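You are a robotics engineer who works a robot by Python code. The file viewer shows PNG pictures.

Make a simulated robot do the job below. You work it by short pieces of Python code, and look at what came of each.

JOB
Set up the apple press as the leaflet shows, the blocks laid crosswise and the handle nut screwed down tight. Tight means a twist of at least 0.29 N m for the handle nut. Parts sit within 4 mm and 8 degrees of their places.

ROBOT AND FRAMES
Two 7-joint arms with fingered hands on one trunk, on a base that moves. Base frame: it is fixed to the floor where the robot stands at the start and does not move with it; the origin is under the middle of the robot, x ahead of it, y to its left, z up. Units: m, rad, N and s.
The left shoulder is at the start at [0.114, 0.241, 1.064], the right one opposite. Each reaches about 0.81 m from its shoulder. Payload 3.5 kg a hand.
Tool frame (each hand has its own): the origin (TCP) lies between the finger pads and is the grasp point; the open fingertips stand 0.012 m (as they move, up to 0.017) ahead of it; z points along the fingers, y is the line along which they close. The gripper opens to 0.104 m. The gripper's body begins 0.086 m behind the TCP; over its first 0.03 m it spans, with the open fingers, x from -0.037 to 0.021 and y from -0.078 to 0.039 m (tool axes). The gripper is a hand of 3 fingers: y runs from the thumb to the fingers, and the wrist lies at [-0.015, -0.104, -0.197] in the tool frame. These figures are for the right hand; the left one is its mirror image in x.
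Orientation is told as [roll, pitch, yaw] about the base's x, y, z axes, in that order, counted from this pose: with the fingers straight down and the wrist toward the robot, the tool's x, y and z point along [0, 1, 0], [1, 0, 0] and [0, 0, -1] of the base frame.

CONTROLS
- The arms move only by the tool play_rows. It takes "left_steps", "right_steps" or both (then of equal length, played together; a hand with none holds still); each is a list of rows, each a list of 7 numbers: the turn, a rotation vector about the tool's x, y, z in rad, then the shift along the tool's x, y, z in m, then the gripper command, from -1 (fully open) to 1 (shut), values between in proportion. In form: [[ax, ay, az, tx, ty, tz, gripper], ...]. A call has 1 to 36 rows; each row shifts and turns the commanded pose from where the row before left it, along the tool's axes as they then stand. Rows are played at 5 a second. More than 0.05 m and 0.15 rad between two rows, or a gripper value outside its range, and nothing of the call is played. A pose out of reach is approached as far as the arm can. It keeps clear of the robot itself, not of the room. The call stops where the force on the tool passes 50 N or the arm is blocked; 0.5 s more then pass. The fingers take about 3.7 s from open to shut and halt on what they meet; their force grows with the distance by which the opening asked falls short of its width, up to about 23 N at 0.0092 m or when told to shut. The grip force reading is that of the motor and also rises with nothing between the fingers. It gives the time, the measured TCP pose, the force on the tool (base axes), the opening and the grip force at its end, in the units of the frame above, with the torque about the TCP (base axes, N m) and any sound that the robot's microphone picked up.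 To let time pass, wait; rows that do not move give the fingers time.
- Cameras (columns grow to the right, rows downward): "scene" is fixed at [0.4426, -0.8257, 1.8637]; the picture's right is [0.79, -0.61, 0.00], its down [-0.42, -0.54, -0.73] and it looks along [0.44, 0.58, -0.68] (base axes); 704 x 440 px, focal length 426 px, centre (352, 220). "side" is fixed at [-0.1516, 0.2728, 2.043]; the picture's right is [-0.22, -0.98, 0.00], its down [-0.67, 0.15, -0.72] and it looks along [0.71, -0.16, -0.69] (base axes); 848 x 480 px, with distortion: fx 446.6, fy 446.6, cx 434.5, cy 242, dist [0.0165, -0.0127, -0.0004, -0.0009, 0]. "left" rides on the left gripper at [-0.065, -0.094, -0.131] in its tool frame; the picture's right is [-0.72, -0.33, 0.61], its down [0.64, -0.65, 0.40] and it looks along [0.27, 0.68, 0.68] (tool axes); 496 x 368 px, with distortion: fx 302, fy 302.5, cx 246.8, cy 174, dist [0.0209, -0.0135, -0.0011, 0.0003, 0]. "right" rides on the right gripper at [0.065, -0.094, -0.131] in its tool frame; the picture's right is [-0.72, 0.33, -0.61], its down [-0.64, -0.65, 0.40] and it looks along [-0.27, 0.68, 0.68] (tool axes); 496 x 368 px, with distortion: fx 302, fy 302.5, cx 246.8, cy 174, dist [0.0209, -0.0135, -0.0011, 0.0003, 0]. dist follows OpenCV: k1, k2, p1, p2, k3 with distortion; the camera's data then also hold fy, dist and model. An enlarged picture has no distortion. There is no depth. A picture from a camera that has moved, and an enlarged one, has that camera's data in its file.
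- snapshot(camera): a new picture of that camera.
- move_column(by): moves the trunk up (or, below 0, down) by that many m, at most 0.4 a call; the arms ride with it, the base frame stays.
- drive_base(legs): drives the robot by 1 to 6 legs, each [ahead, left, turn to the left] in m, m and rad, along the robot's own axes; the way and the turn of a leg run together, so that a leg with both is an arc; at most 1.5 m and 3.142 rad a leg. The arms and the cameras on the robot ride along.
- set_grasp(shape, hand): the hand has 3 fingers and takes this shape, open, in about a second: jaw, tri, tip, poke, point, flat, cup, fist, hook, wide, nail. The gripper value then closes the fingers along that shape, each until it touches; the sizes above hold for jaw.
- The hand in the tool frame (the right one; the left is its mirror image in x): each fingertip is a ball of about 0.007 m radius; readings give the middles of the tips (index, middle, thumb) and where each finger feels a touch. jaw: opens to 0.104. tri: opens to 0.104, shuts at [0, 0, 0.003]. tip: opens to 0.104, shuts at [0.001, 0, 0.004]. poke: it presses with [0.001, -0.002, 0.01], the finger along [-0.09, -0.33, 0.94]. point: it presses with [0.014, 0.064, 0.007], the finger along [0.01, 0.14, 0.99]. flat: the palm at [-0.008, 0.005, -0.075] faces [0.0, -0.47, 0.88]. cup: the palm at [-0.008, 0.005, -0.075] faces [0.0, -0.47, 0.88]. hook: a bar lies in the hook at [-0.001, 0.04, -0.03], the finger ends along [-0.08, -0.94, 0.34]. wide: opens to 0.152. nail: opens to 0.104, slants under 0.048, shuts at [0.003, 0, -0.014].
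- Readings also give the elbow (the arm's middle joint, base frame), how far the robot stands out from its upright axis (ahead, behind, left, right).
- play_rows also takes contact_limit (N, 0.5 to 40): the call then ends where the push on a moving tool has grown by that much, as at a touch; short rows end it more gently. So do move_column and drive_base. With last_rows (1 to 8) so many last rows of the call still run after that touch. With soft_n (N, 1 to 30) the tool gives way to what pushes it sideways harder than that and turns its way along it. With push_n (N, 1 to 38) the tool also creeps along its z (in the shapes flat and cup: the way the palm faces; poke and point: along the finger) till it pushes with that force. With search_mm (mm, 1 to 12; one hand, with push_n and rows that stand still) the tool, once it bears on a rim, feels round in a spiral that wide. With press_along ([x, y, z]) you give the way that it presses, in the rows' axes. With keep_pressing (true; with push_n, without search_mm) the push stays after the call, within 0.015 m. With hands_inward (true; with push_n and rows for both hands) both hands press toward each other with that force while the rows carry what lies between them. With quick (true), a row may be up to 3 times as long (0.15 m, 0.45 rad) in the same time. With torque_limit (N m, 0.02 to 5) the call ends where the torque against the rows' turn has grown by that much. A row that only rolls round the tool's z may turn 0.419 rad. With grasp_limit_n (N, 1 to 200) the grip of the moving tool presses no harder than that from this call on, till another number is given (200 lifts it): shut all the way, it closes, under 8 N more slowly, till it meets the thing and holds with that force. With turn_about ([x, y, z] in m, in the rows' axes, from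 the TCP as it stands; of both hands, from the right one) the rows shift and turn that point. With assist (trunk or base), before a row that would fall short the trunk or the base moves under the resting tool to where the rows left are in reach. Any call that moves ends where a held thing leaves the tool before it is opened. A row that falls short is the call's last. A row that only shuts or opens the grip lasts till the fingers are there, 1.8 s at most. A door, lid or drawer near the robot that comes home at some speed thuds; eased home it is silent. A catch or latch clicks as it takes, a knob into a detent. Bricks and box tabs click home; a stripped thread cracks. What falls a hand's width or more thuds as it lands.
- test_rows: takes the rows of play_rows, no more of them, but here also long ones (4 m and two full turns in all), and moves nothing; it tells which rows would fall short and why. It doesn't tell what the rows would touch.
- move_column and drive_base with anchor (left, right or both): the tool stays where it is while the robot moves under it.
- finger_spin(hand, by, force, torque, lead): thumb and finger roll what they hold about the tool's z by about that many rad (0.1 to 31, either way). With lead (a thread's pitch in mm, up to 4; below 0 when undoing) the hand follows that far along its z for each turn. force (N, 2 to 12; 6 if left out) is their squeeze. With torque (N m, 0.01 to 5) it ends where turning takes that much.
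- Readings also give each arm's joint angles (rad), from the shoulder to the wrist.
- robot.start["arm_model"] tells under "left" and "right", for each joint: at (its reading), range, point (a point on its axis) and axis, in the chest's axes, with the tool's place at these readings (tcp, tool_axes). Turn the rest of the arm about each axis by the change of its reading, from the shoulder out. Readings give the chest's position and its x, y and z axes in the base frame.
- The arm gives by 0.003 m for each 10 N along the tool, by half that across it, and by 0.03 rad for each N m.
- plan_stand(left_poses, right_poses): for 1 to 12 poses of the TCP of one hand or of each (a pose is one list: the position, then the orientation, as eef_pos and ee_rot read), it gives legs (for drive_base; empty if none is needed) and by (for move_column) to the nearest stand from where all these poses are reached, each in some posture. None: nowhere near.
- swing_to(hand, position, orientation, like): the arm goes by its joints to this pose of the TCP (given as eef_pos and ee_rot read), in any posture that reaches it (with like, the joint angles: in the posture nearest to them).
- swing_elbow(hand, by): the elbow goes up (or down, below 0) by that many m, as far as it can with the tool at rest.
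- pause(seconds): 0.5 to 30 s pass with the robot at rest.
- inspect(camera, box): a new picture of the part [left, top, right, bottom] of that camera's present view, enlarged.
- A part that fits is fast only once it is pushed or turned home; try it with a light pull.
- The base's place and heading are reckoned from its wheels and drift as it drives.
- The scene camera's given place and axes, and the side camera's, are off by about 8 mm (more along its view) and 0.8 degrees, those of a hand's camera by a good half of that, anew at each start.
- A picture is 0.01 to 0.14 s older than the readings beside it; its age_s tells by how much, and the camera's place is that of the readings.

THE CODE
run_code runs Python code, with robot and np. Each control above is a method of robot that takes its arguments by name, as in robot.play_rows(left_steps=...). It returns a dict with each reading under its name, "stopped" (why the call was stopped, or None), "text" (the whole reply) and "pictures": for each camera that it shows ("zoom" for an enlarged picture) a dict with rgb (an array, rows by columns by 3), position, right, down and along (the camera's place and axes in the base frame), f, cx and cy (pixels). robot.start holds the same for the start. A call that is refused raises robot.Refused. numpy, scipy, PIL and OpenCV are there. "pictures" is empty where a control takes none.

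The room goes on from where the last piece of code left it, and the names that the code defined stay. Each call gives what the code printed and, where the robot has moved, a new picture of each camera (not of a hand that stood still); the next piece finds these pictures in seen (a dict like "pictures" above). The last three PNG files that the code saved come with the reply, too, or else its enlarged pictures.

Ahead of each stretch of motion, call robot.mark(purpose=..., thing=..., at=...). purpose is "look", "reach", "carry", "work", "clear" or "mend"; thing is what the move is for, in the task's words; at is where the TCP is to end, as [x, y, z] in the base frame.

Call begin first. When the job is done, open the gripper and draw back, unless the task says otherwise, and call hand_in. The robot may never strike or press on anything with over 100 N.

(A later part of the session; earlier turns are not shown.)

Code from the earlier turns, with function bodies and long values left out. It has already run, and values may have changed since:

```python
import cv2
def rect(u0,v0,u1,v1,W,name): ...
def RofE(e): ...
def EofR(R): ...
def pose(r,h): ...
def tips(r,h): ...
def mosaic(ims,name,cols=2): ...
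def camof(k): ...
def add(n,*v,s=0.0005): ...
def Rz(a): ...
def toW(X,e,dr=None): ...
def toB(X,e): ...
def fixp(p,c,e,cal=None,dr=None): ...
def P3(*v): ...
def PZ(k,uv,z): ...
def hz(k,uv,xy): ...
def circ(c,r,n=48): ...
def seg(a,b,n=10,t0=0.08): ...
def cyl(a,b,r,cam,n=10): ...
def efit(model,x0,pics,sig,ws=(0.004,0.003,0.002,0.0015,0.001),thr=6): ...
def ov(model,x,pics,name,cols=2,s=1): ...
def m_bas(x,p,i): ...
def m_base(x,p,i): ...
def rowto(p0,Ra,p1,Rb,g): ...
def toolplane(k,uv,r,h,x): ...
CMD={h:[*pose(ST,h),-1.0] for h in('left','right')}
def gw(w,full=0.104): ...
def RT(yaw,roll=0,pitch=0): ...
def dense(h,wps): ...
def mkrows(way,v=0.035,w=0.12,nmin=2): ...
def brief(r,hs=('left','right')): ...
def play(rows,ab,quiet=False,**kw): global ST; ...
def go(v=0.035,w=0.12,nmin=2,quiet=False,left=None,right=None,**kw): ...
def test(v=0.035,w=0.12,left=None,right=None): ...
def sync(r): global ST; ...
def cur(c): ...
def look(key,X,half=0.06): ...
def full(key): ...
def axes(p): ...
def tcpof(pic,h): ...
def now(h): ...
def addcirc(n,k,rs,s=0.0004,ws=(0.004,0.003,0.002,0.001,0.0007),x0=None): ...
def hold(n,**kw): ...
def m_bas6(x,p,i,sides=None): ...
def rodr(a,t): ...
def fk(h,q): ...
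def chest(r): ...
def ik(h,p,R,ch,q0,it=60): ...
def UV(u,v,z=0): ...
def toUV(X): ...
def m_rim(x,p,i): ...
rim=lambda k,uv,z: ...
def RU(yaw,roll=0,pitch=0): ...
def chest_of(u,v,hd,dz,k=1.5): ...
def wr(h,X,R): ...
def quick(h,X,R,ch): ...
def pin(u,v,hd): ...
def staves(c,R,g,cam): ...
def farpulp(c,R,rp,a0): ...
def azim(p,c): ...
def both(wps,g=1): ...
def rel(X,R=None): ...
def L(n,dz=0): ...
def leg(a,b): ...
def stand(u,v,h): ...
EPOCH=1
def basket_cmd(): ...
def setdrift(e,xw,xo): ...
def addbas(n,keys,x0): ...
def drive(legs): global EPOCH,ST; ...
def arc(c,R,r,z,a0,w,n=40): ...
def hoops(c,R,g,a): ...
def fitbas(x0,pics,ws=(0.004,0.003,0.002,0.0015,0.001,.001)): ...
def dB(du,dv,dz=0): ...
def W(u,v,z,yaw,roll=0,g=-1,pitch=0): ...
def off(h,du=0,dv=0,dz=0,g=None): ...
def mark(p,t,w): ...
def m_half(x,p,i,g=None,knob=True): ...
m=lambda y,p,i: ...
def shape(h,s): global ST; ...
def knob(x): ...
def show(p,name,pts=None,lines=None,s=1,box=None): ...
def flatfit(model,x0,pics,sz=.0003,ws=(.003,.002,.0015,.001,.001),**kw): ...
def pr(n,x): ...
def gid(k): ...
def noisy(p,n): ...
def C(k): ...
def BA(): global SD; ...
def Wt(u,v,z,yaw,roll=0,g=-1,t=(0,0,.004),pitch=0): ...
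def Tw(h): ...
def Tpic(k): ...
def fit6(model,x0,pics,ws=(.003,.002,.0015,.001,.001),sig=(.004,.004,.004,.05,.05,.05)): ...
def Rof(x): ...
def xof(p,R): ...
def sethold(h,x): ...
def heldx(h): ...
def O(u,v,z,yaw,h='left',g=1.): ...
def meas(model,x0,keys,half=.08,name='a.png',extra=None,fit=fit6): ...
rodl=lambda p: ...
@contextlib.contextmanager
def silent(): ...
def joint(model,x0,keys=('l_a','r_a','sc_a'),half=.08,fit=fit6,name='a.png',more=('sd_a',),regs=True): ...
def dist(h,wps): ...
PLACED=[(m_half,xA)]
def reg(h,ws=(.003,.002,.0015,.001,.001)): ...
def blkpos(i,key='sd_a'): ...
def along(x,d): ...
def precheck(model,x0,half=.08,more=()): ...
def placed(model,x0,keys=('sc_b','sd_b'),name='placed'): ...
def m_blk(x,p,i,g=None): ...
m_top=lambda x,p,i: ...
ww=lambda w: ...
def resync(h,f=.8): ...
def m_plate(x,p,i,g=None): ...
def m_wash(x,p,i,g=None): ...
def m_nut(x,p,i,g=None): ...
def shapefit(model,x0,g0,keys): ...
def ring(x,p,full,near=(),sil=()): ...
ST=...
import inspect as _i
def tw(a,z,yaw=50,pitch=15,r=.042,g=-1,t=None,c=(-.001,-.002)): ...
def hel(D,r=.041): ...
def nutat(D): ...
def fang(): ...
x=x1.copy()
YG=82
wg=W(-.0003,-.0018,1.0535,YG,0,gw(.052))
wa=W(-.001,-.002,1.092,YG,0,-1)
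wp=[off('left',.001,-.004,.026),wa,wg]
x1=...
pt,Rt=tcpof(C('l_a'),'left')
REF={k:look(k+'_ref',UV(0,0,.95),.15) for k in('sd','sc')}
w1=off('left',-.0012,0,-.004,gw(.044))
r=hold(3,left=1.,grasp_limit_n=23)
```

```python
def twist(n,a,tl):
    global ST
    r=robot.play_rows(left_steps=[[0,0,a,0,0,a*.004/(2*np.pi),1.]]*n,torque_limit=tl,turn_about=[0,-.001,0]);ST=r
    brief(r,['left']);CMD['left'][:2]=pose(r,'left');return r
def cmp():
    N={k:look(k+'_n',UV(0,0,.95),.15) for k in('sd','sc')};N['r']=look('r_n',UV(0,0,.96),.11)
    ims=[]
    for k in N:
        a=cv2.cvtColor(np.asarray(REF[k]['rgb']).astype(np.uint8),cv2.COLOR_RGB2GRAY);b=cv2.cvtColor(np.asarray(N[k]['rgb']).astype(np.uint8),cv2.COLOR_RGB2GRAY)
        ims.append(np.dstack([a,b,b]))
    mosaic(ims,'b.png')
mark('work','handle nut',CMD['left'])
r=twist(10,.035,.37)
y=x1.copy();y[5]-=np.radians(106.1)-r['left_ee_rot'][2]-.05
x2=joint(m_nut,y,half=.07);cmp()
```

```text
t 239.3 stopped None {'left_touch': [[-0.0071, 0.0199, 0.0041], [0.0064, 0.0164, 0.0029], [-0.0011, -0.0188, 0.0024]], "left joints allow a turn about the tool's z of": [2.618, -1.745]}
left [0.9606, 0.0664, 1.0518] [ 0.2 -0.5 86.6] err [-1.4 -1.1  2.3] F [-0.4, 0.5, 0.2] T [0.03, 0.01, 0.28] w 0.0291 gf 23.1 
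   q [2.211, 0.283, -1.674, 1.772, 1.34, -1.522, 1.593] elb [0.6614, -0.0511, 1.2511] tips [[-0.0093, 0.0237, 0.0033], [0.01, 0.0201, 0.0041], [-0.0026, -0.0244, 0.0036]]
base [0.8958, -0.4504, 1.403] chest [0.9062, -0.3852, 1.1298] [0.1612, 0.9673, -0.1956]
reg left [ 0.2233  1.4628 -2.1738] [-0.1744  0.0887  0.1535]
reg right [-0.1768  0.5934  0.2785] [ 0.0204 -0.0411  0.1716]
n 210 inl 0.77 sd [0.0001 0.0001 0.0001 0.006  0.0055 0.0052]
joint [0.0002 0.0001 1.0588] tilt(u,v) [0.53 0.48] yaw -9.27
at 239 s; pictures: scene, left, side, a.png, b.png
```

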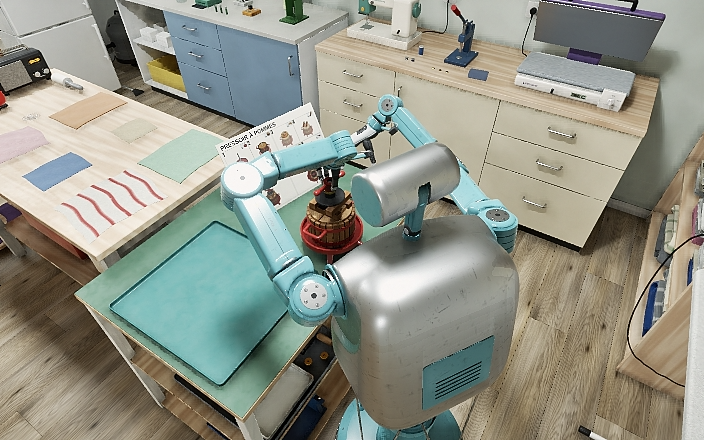

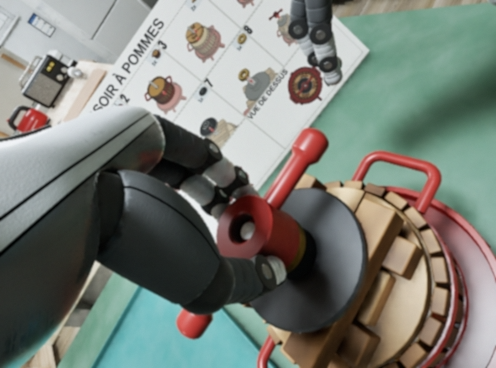

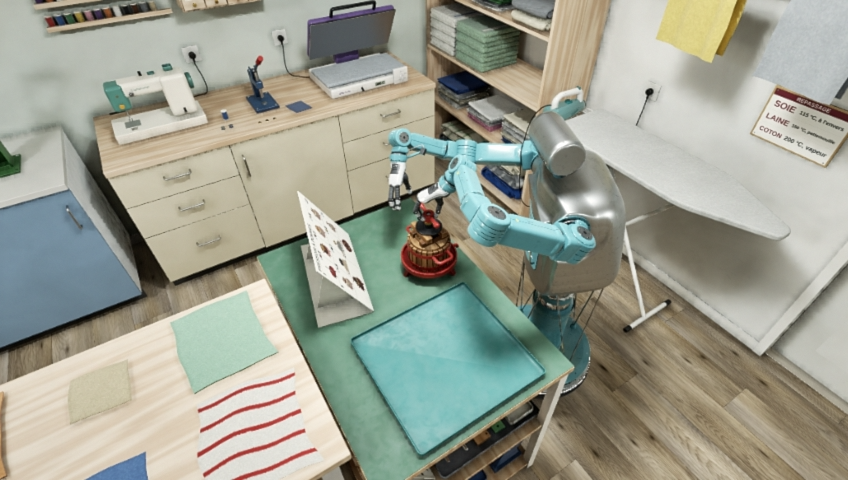

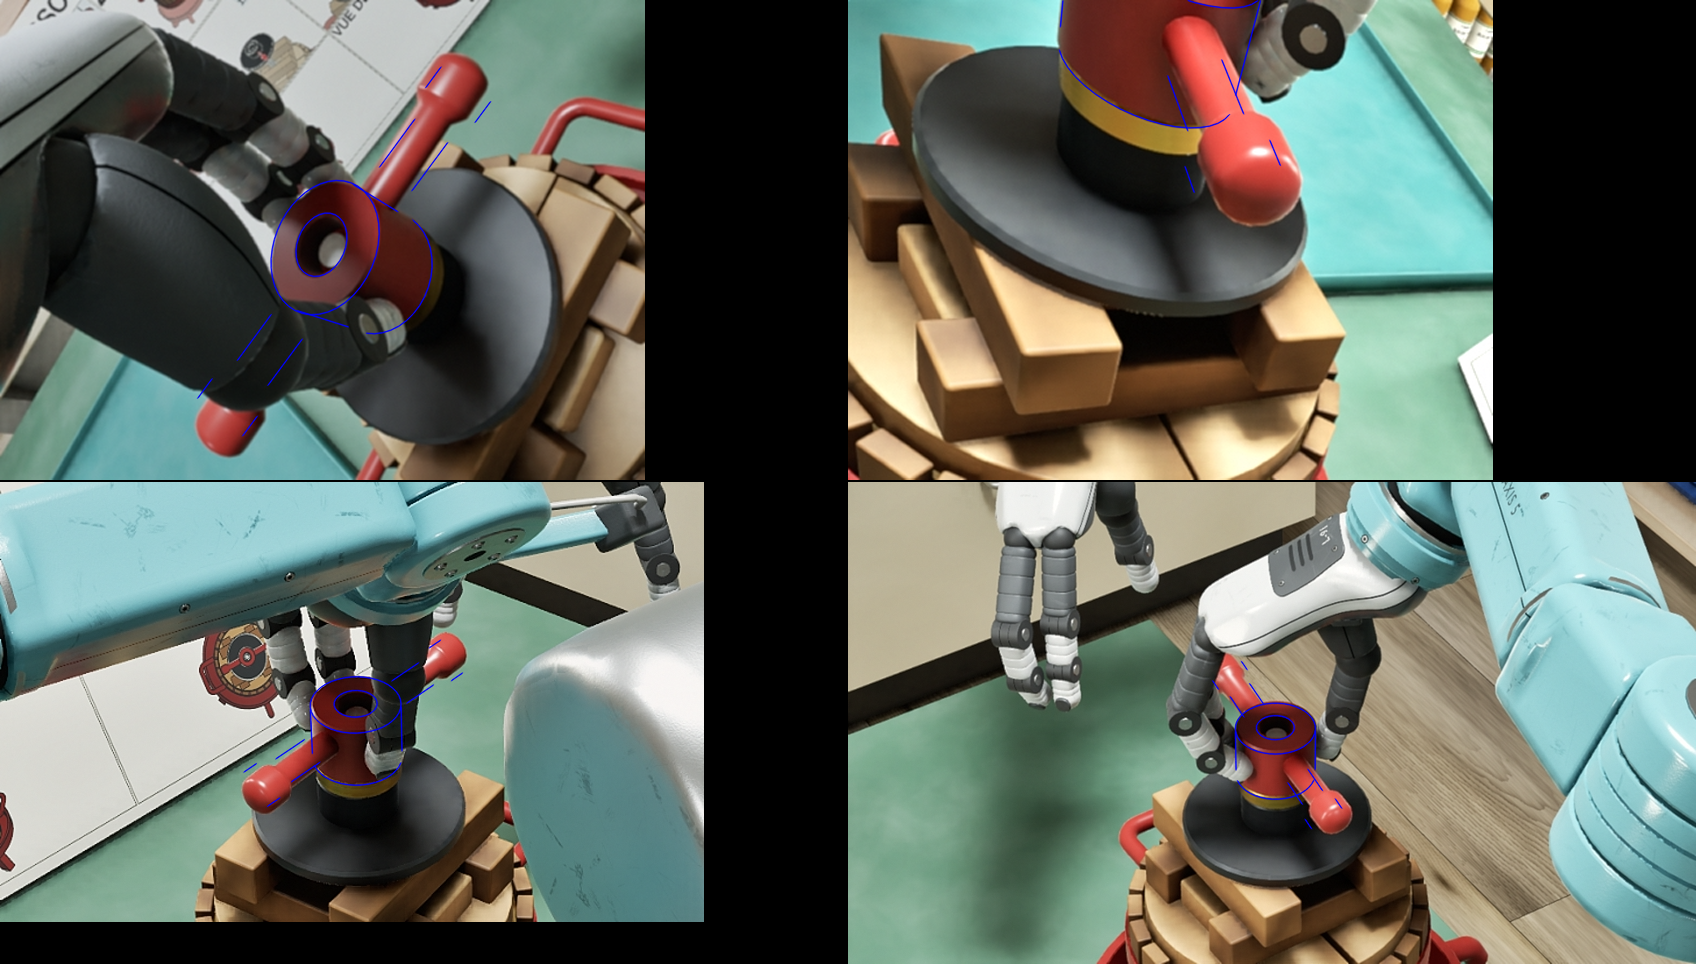

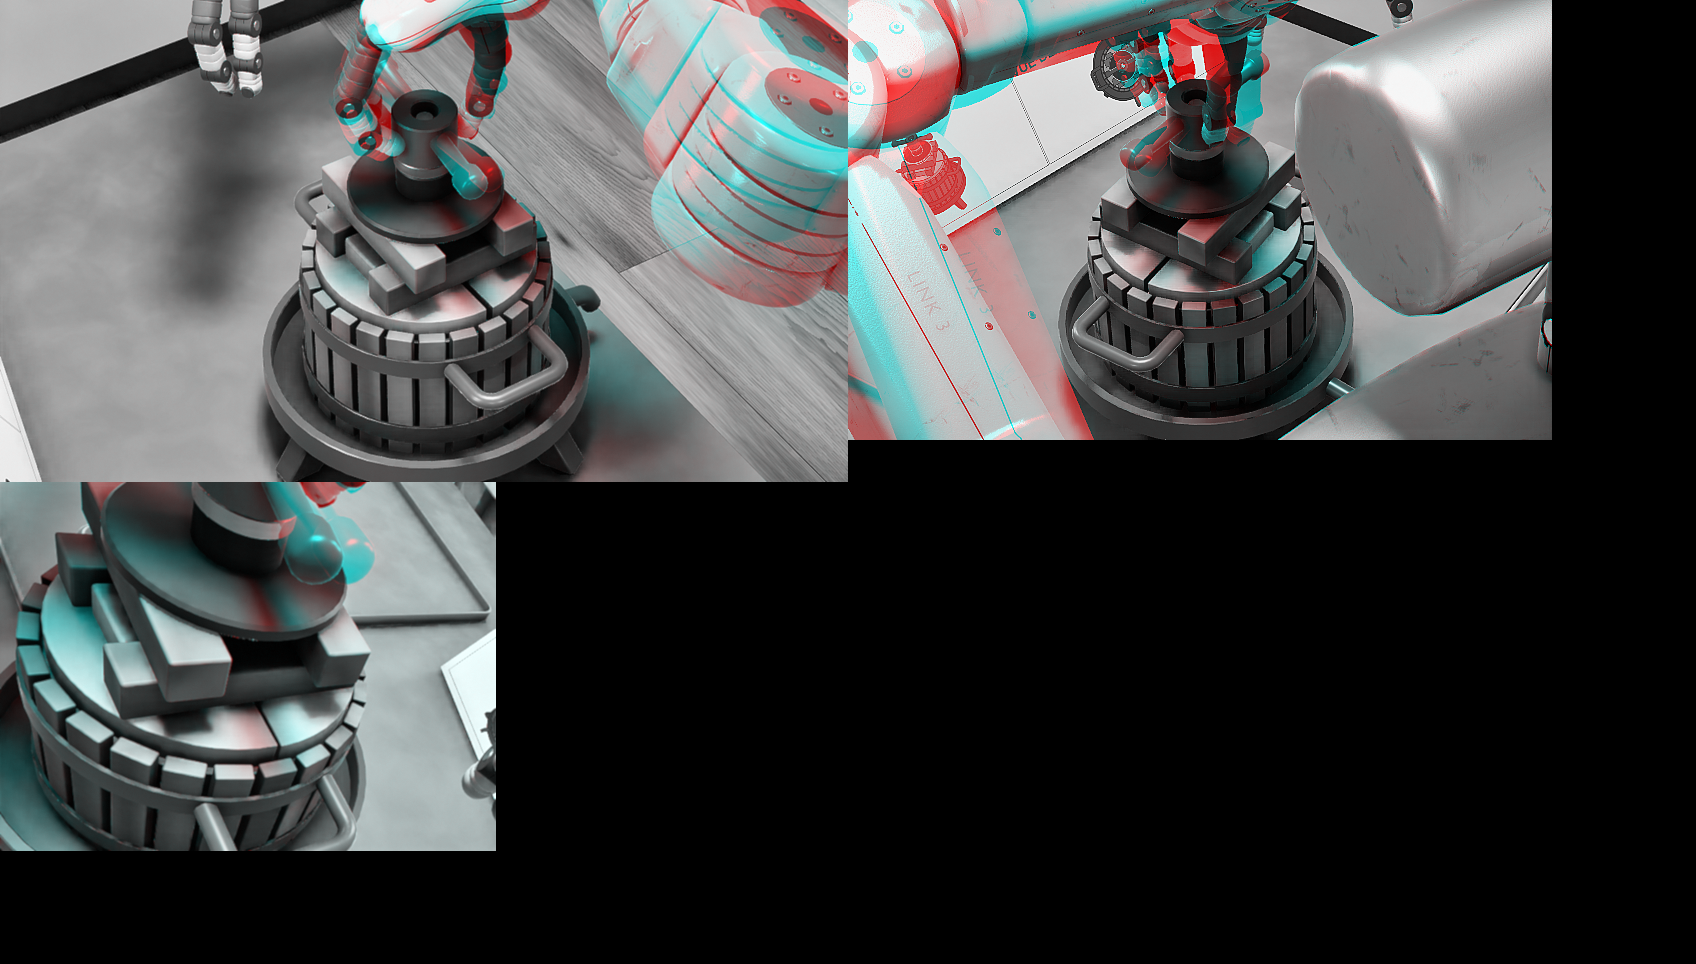

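```python
y=x2.copy();y[5]+=np.radians(4.5);x2=fit6(m_nut,y,[C(k) for k in('l_a','r_a','sc_a')]);pr('before',x2)
r=twist(8,.03,.15)
y=x2.copy();y[5]-=np.radians(7)
x3=joint(m_nut,y,half=.07);cmp()
print([robot.snapshot(camera='side').get('left_ft_torque') for i in range(4)])
```

```text
n 265 inl 0.84 sd [0.0001 0.0001 0.0001 0.0059 0.0053 0.0044]
before [0.0002 0.0001 1.0588] tilt(u,v) [0.19 0.32] yaw -6.01
t 241.1 stopped stopped in row 5 (left hand): the torque grew by the amount asked; the commanded pose is now the measured one {'left_touch': [[-0.0072, 0.02, 0.0043], [0.007, 0.0168, 0.0048], [0.0005, -0.0185, 0.0034]], "left joints allow a turn about the tool's z of": [2.618, -1.745], 'stopped in row 5 (left hand)': 'the torque grew by the amount asked; the commanded pose is now the measured one'}
left [0.9607, 0.0665, 1.0517] [-0.1 -0.6 80.3] err [ 0.1  0.1 -0.1] F [0.0, 0.3, 0.7] T [0.01, 0.01, 0.42] w 0.0294 gf 22.8 
   q [2.194, 0.325, -1.658, 1.799, 1.325, -1.464, 1.492] elb [0.6518, -0.0477, 1.2463] tips [[-0.0093, 0.0237, 0.0033], [0.01, 0.0201, 0.0041], [-0.0011, -0.024, 0.0033]]
base [0.8958, -0.4504, 1.403] chest [0.9062, -0.3853, 1.1298] [0.1613, 0.9673, -0.1956]
reg left [-0.5385  2.4877 -2.3921] [-0.0057  0.0097  0.0098]
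reg right [0.1949 0.5591 0.4154] [ 0.0202 -0.0638  0.1939]
n 277 inl 0.76 sd [0.0001 0.0001 0.0001 0.0068 0.0054 0.0046]
joint [0.0002 0.0001 1.0589] tilt(u,v) [-0.62  0.67] yaw -11.19
[None, None, None, None]
at 241 s; pictures: scene, left, side, a.png, b.png
```

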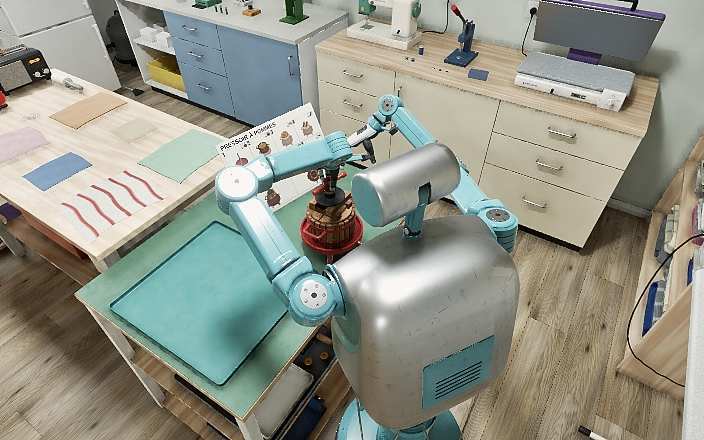

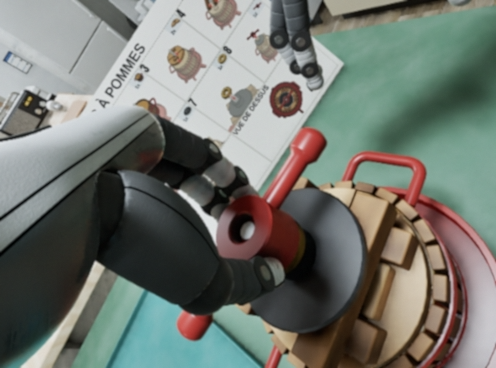

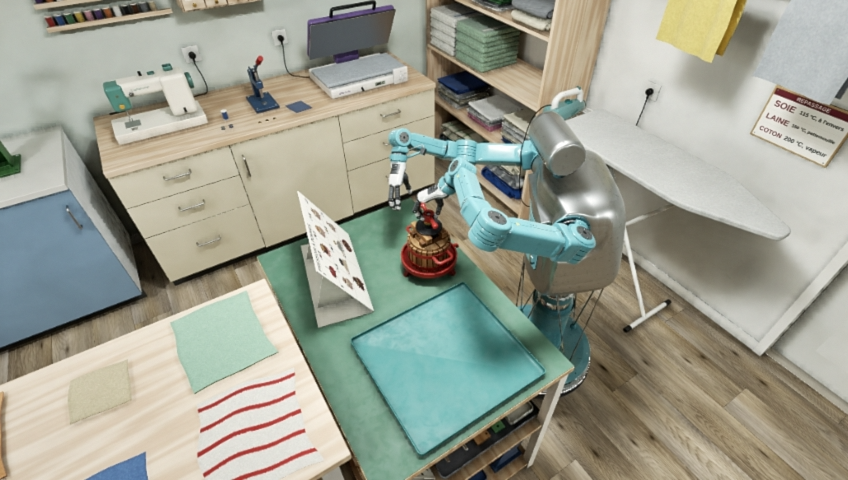

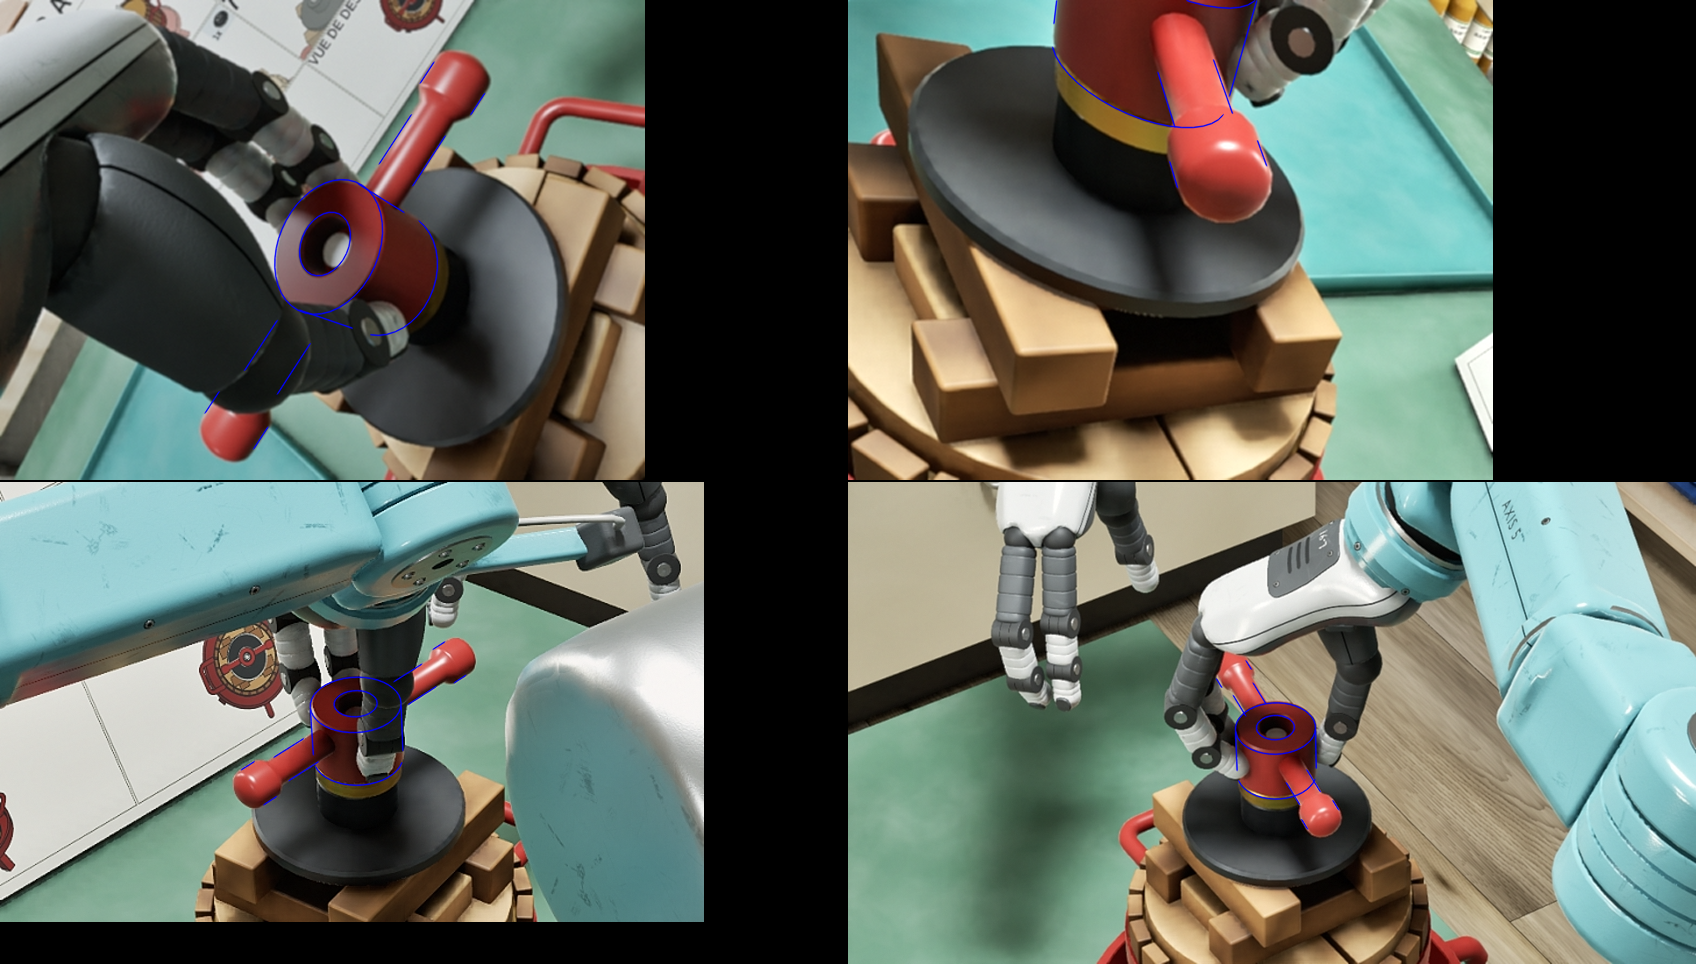

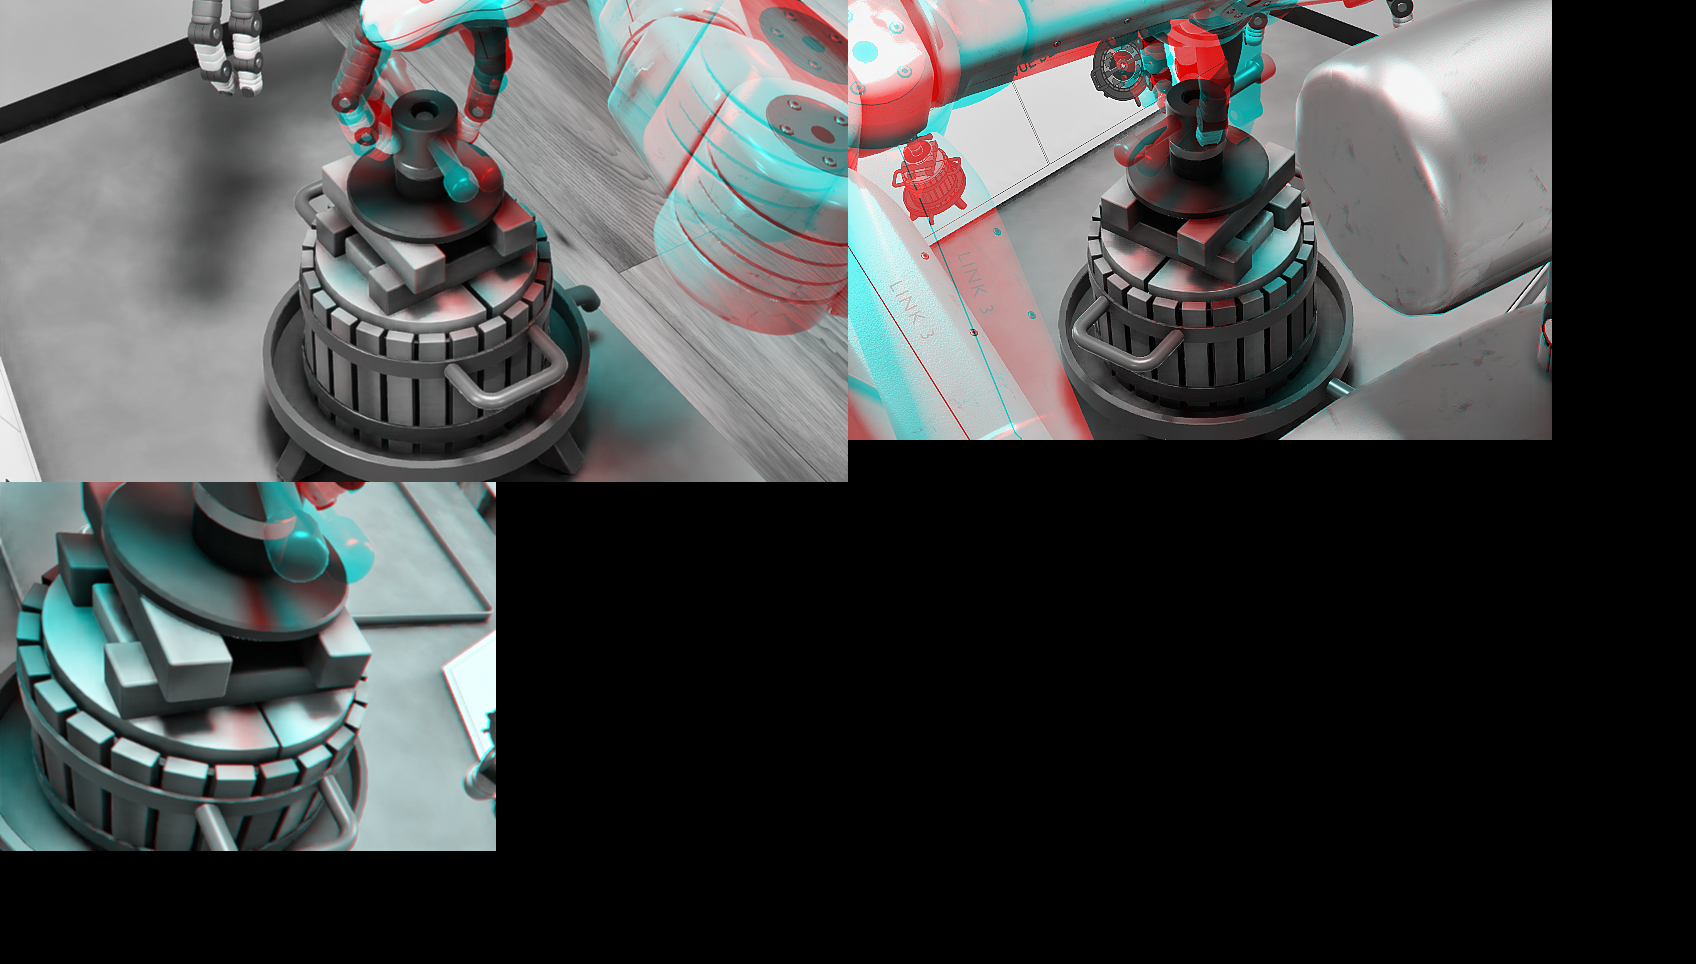

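```python
print(ST['text'])
g1=gw(.066)
wl=[off('left',0,0,.045,gw(.08)),W(-.10,-.02,1.15,50,0,-1),W(-.19,.0,1.16,55,0,-1)]
wrr=[W(.21,0,1.07,124,12,-1),W(.25,-.01,1.13,120,8,-1)]
test(left=wl,right=wrr);print(dist('left',wl),dist('right',wrr))
print(toUV(toW(CMD['right'][0],EPOCH)),CMD['right'][2])
```

```text
t: 241.1
left_eef_pos: [0.9607, 0.0665, 1.0517]
left_ee_rot: [-0.001, -0.01, 1.401]
left_contact_force: [0.0, 0.3, 0.7]
left_ft_torque: [0.01, 0.01, 0.42]
left_grip_width: 0.0294
left_gripper_force: 22.8
left_shape: tri
left_fingertips: [[-0.0093, 0.0237, 0.0033], [0.01, 0.0201, 0.0041], [-0.0011, -0.024, 0.0033]]
left_touch: [[-0.0072, 0.02, 0.0043], [0.007, 0.0168, 0.0048], [0.0005, -0.0185, 0.0034]]
left_joint angles: [2.194, 0.325, -1.658, 1.799, 1.325, -1.464, 1.492]
left_elbow: [0.6518, -0.0477, 1.2463]
right_eef_pos: [1.1194, 0.1386, 1.0093]
right_ee_rot: [0.205, -0.006, 2.577]
right_contact_force: [-1.2, -0.2, -0.6]
right_ft_torque: [0.04, -0.04, 0.0]
right_grip_width: 0.0942
right_gripper_force: 0.1
right_shape: jaw
right_fingertips: [[0.0063, 0.0544, 0.0036], [-0.0105, 0.0531, 0.0035], [0.0001, -0.0549, 0.0024]]
right_joint angles: [1.573, 0.297, -0.705, 0.909, 1.45, -1.655, -0.583]
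right_elbow: [1.2637, -0.1292, 1.0912]
left joints allow a turn about the tool's z of: [2.618, -1.745]
trunk travel left (down, up): [-0.225, 0.529]
robot x, y, heading: [0.8958, -0.4504, 1.403]
stands out: [0.686, 0.24, 0.364, 0.385]
chest position: [0.9062, -0.3853, 1.1298]
chest axes: [[0.1613, 0.9673, -0.1956], [-0.9864, 0.1645, 0.0], [0.0322, 0.1929, 0.9807]]
stopped in row 5 (left hand): the torque grew by the amount asked; the commanded pose is now the measured one
Traceback (most recent call last):
  File "code96", line 5, in <module>
    test(left=wl,right=wrr);print(dist('left',wl),dist('right',wrr))
    ~~~~^^^^^^^^^^^^^^^^^^^
  File "code15", line 58, in test
    rows,ab=mkrows(way,v,w); n=len(next(iter(rows.values())))
            ~~~~~~^^^^^^^^^
  File "code15", line 22, in mkrows
    d=np.max([np.maximum(np.linalg.norm(np.diff(P,axis=0),axis=1)/v,(Rot.from_quat(Q[:-1]).inv()*Rot.from_quat(Q[1:])).magnitude()/w) for P,Q,G in D.values()],0)+1e-3
      ~~~~~~^^^^^^^^^^^^^^^^^^^^^^^^^^^^^^^^^^^^^^^^^^^^^^^^^^^^^^^^^^^^^^^^^^^^^^^^^^^^^^^^^^^^^^^^^^^^^^^^^^^^^^^^^^^^^^^^^^^^^^^^^^^^^^^^^^^^^^^^^^^^^^^^^^^^^
ValueError: setting an array element with a sequence. The requested array has an inhomogeneous shape after 1 dimensions. The detected shape was (2,) + inhomogeneous part.
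at 241 s; pictures: none, as the robot has not moved
```

```python
gr=CMD['right'][2]
wl=[off('left',0,0,.04,gw(.075)),W(-.06,-.02,1.135,55,0,gw(.085)),W(-.14,-.02,1.16,55,0,gw(.094))]
wrr=[off('right',.012,0,.025),W(.215,-.005,1.08,122,10,gr),W(.25,-.01,1.13,120,8,gr)]
ok=test(left=wl,right=wrr);print(dist('left',wl),dist('right',wrr))
if ok and dist('left',wl).min()>.25 and dist('right',wrr).min()>.25:
    mark('clear','handle nut',wl[-1])
    hold(1,left=gw(.056))
    go(v=.025,left=wl,right=wrr)
    x4=joint(m_nut,x3,keys=('r_a','sd_a','sc_a'),more=('l_a',),half=.09)
```

```text
8 rows: right hand would fall short: row 7 (row 7: the arm is stretched; short by 0.015 m and 0.0 rad; no clear posture reaches the last pose from here; it does with the base 0.1 m ahead and 0.0 to the left; it does with the tool turned by [0.314, 0.419, -0.07] rad about the base axes; with assist the robot looks for a place from which the rows are in reach)
left fingertips at the last pose, as now bent (base frame): [[0.856, 0.02, 1.156], [0.836, 0.02, 1.156], [0.838, -0.025, 1.157]]
right fingertips at the last pose, as now bent (base frame): [[1.149, 0.187, 1.126], [1.159, 0.201, 1.124], [1.241, 0.127, 1.126]]
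[0.41  0.419 0.412 0.395 0.378 0.363 0.353 0.348] [0.553 0.563 0.57  0.582 0.59  0.595]
at 241 s; pictures: scene, side
```

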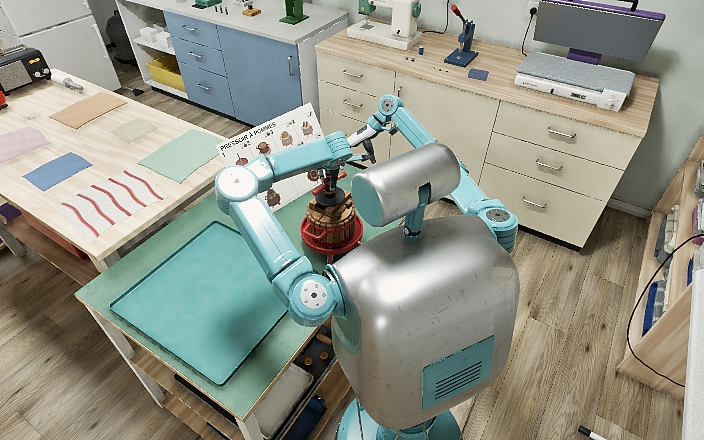

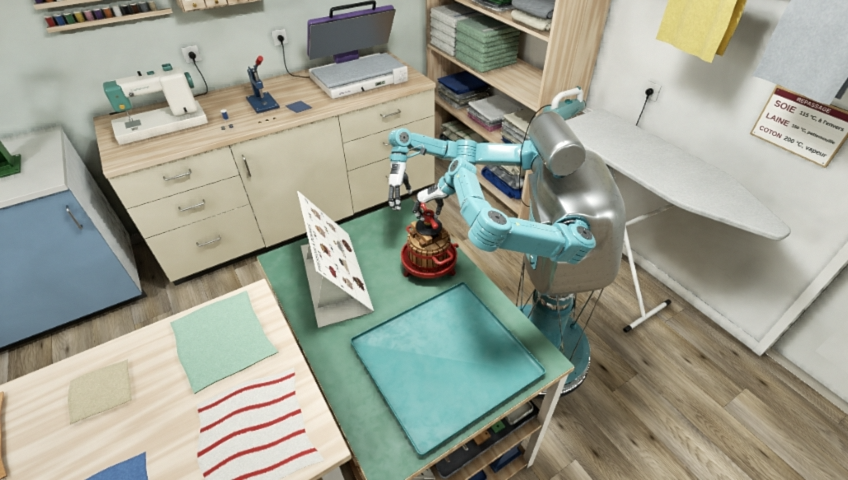

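```python
wrr=[off('right',.012,-.015,.02),W(.205,-.06,1.06,122,10,gr),W(.225,-.11,1.09,120,8,gr)]
ok=test(left=wl,right=wrr);print(dist('left',wl),dist('right',wrr))
if ok and dist('left',wl).min()>.25 and dist('right',wrr).min()>.25:
    mark('clear','handle nut',wl[-1])
    hold(1,left=gw(.056))
    go(v=.025,left=wl,right=wrr)
    x4=joint(m_nut,x3,keys=('r_a','sd_a','sc_a'),more=('l_a',),half=.09)
```

```text
8 rows: every row is in reach
left fingertips at the last pose, as now bent (base frame): [[0.856, 0.02, 1.156], [0.836, 0.02, 1.156], [0.838, -0.025, 1.157]]
right fingertips at the last pose, as now bent (base frame): [[1.166, 0.086, 1.086], [1.176, 0.1, 1.083], [1.257, 0.026, 1.085]]
[0.41  0.419 0.412 0.395 0.378 0.363 0.353 0.348] [0.547 0.544 0.531 0.518 0.506 0.499 0.496]
t 242.4 stopped None {'left_mean force': [-0.21, -0.16, -0.1], 'right_mean force': [-0.07, 0.01, 0.12], "left joints allow a turn about the tool's z of": [2.618, -1.745]}
left [0.9615, 0.0665, 1.0526] [ 0.  -0.3 79.5] err [0.8 0.  0.9] F [-0.5, -0.2, 0.4] T [0.02, 0.0, 0.0] w 0.0557 gf 0.0 
   q [2.192, 0.33, -1.656, 1.801, 1.325, -1.457, 1.478] elb [0.6453, -0.0485, 1.248] tips [[-0.0092, 0.0352, 0.0046], [0.0083, 0.035, 0.0045], [0.0003, -0.0364, 0.0038]]
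base [0.8958, -0.4504, 1.403] chest [0.9062, -0.3852, 1.1298] [0.1612, 0.9673, -0.1956]
t 244.9 stopped None {"left joints allow a turn about the tool's z of": [2.793, -2.094], "right joints allow a turn about the tool's z of": [2.967, -0.698]}
left [0.843, -0.0037, 1.161] [ 0.2  0.1 77.9] err [0.7 0.9 1. ] F [-1.3, -0.2, 0.5] T [0.01, 0.01, -0.01] w 0.0955 gf 0.1 
   q [2.407, 0.689, -1.433, 2.058, 1.637, -1.665, 1.335] elb [0.5372, -0.1016, 1.2792] tips [[-0.0082, 0.0547, 0.0036], [0.0096, 0.0525, 0.0033], [0.0002, -0.055, 0.0031]]
right [1.2143, 0.059, 1.0887] [  7.6  -0.3 143.9] err [ 1.5 -0.  -1.3] F [-0.7, 1.0, -0.2] T [-0.01, 0.01, 0.01] w 0.0942 gf 0.1 
   q [1.585, 0.644, -0.632, 1.318, 1.616, -1.799, -0.393] elb [1.3524, -0.1871, 1.1047] tips [[0.0063, 0.0544, 0.0036], [-0.0105, 0.0531, 0.0035], [0.0001, -0.0549, 0.0024]]
base [0.8958, -0.4504, 1.403] chest [0.9061, -0.3854, 1.1302] [0.1612, 0.9674, -0.1952]
reg right [-0.821   1.4739 -0.1565] [ 0.4537 -0.2465  0.0218]
n 406 inl 0.83 sd [0.0001 0.0001 0.     0.0042 0.0018 0.0014]
joint [ 0.0002 -0.0005  1.0593] tilt(u,v) [ 0.82 -0.05] yaw -10.62
at 245 s; pictures: scene, right, left, side, a.png
```

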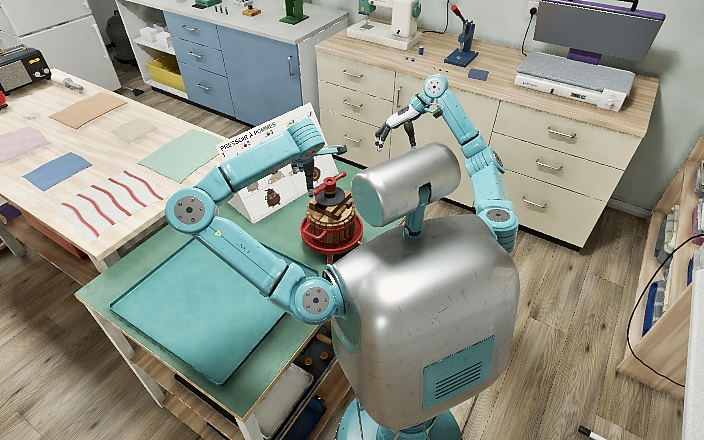

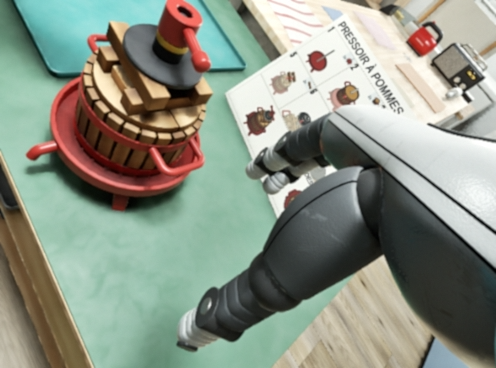

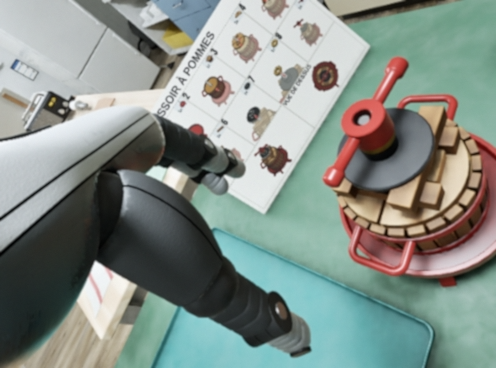

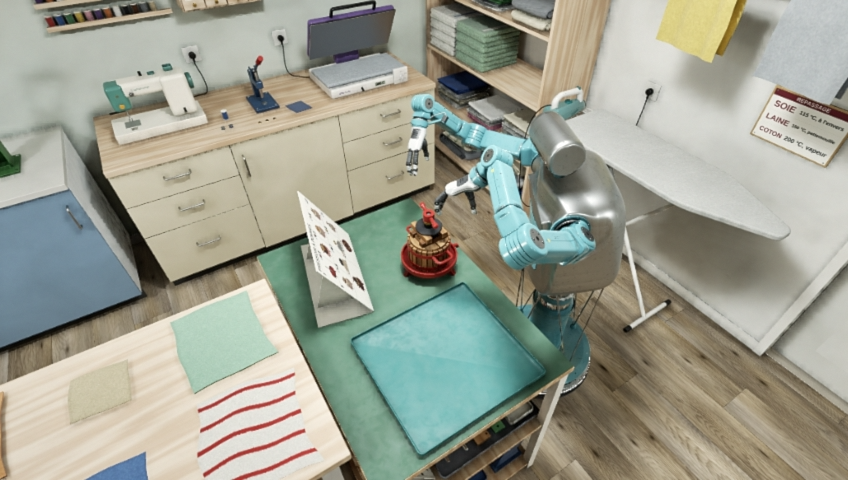

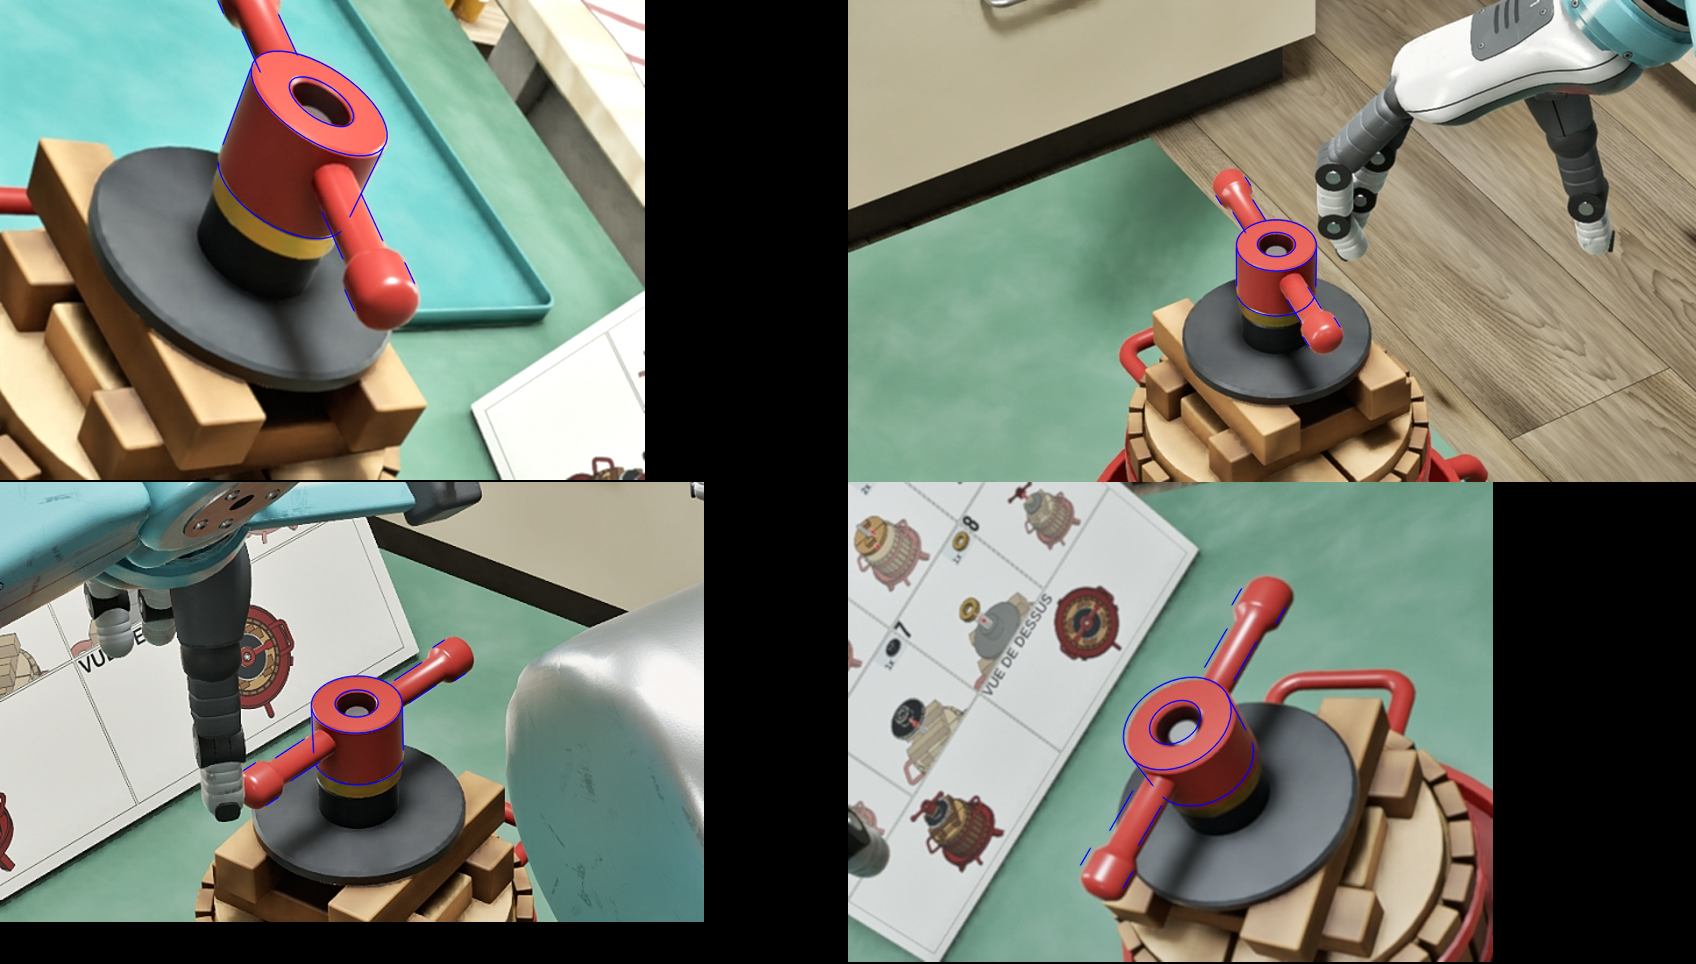

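```python
reg('left')
pics=[look(k,UV(0,0,.975),.12) for k in('l_f','r_f','sd_f','sc_f')]
mosaic([show(p,None,None,[L for m,q in PLACED+[(m_nut,x4)] for L in m(q,p,0)],s=1.3 if p['rgb'].shape[1]<500 else 1) for p in pics],'a.png')
for m,q in PLACED: pr(m.__name__,q)
ims=[]
for c in('side','scene'):
    a=cv2.cvtColor(np.asarray(robot.start['pictures'][c]['rgb']).astype(np.uint8),cv2.COLOR_RGB2GRAY)
    b=cv2.cvtColor(np.asarray(robot.snapshot(camera=c)['pictures'][c]['rgb']).astype(np.uint8),cv2.COLOR_RGB2GRAY)
    ims.append(np.dstack([a,b,b]))
mosaic(ims,'b.png')
p=robot.inspect(camera='left',box=[150,0,380,215])['pictures']['zoom'];show(p,'c.png',s=2.2)
```

```text
reg left [ 0.3296  2.9165 -1.4153] [ 0.0498  0.1358 -0.0277]
m_half [-0.0006  0.0002  0.9506] tilt(u,v) [0. 0.] yaw 90.95
m_half [-0.0013 -0.0006  0.9505] tilt(u,v) [0. 0.] yaw -87.88
m_blk [ 0.0309 -0.0002  0.9722] tilt(u,v) [0. 0.] yaw 91.16
m_blk [-0.0317 -0.0004  0.9729] tilt(u,v) [0. 0.] yaw 90.18
m_blk [-0.0011 -0.0318  0.9942] tilt(u,v) [0. 0.] yaw -0.19
m_blk [-0.0001  0.0305  0.9943] tilt(u,v) [0. 0.] yaw -0.11
m_plate [-0.0009  0.0003  1.0207] tilt(u,v) [ 0.02 -0.03] yaw -45.59
m_wash [-0.0001 -0.0005  1.0293] tilt(u,v) [0. 0.] yaw -20.8
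at 245 s; pictures: a.png, b.png, c.png
```

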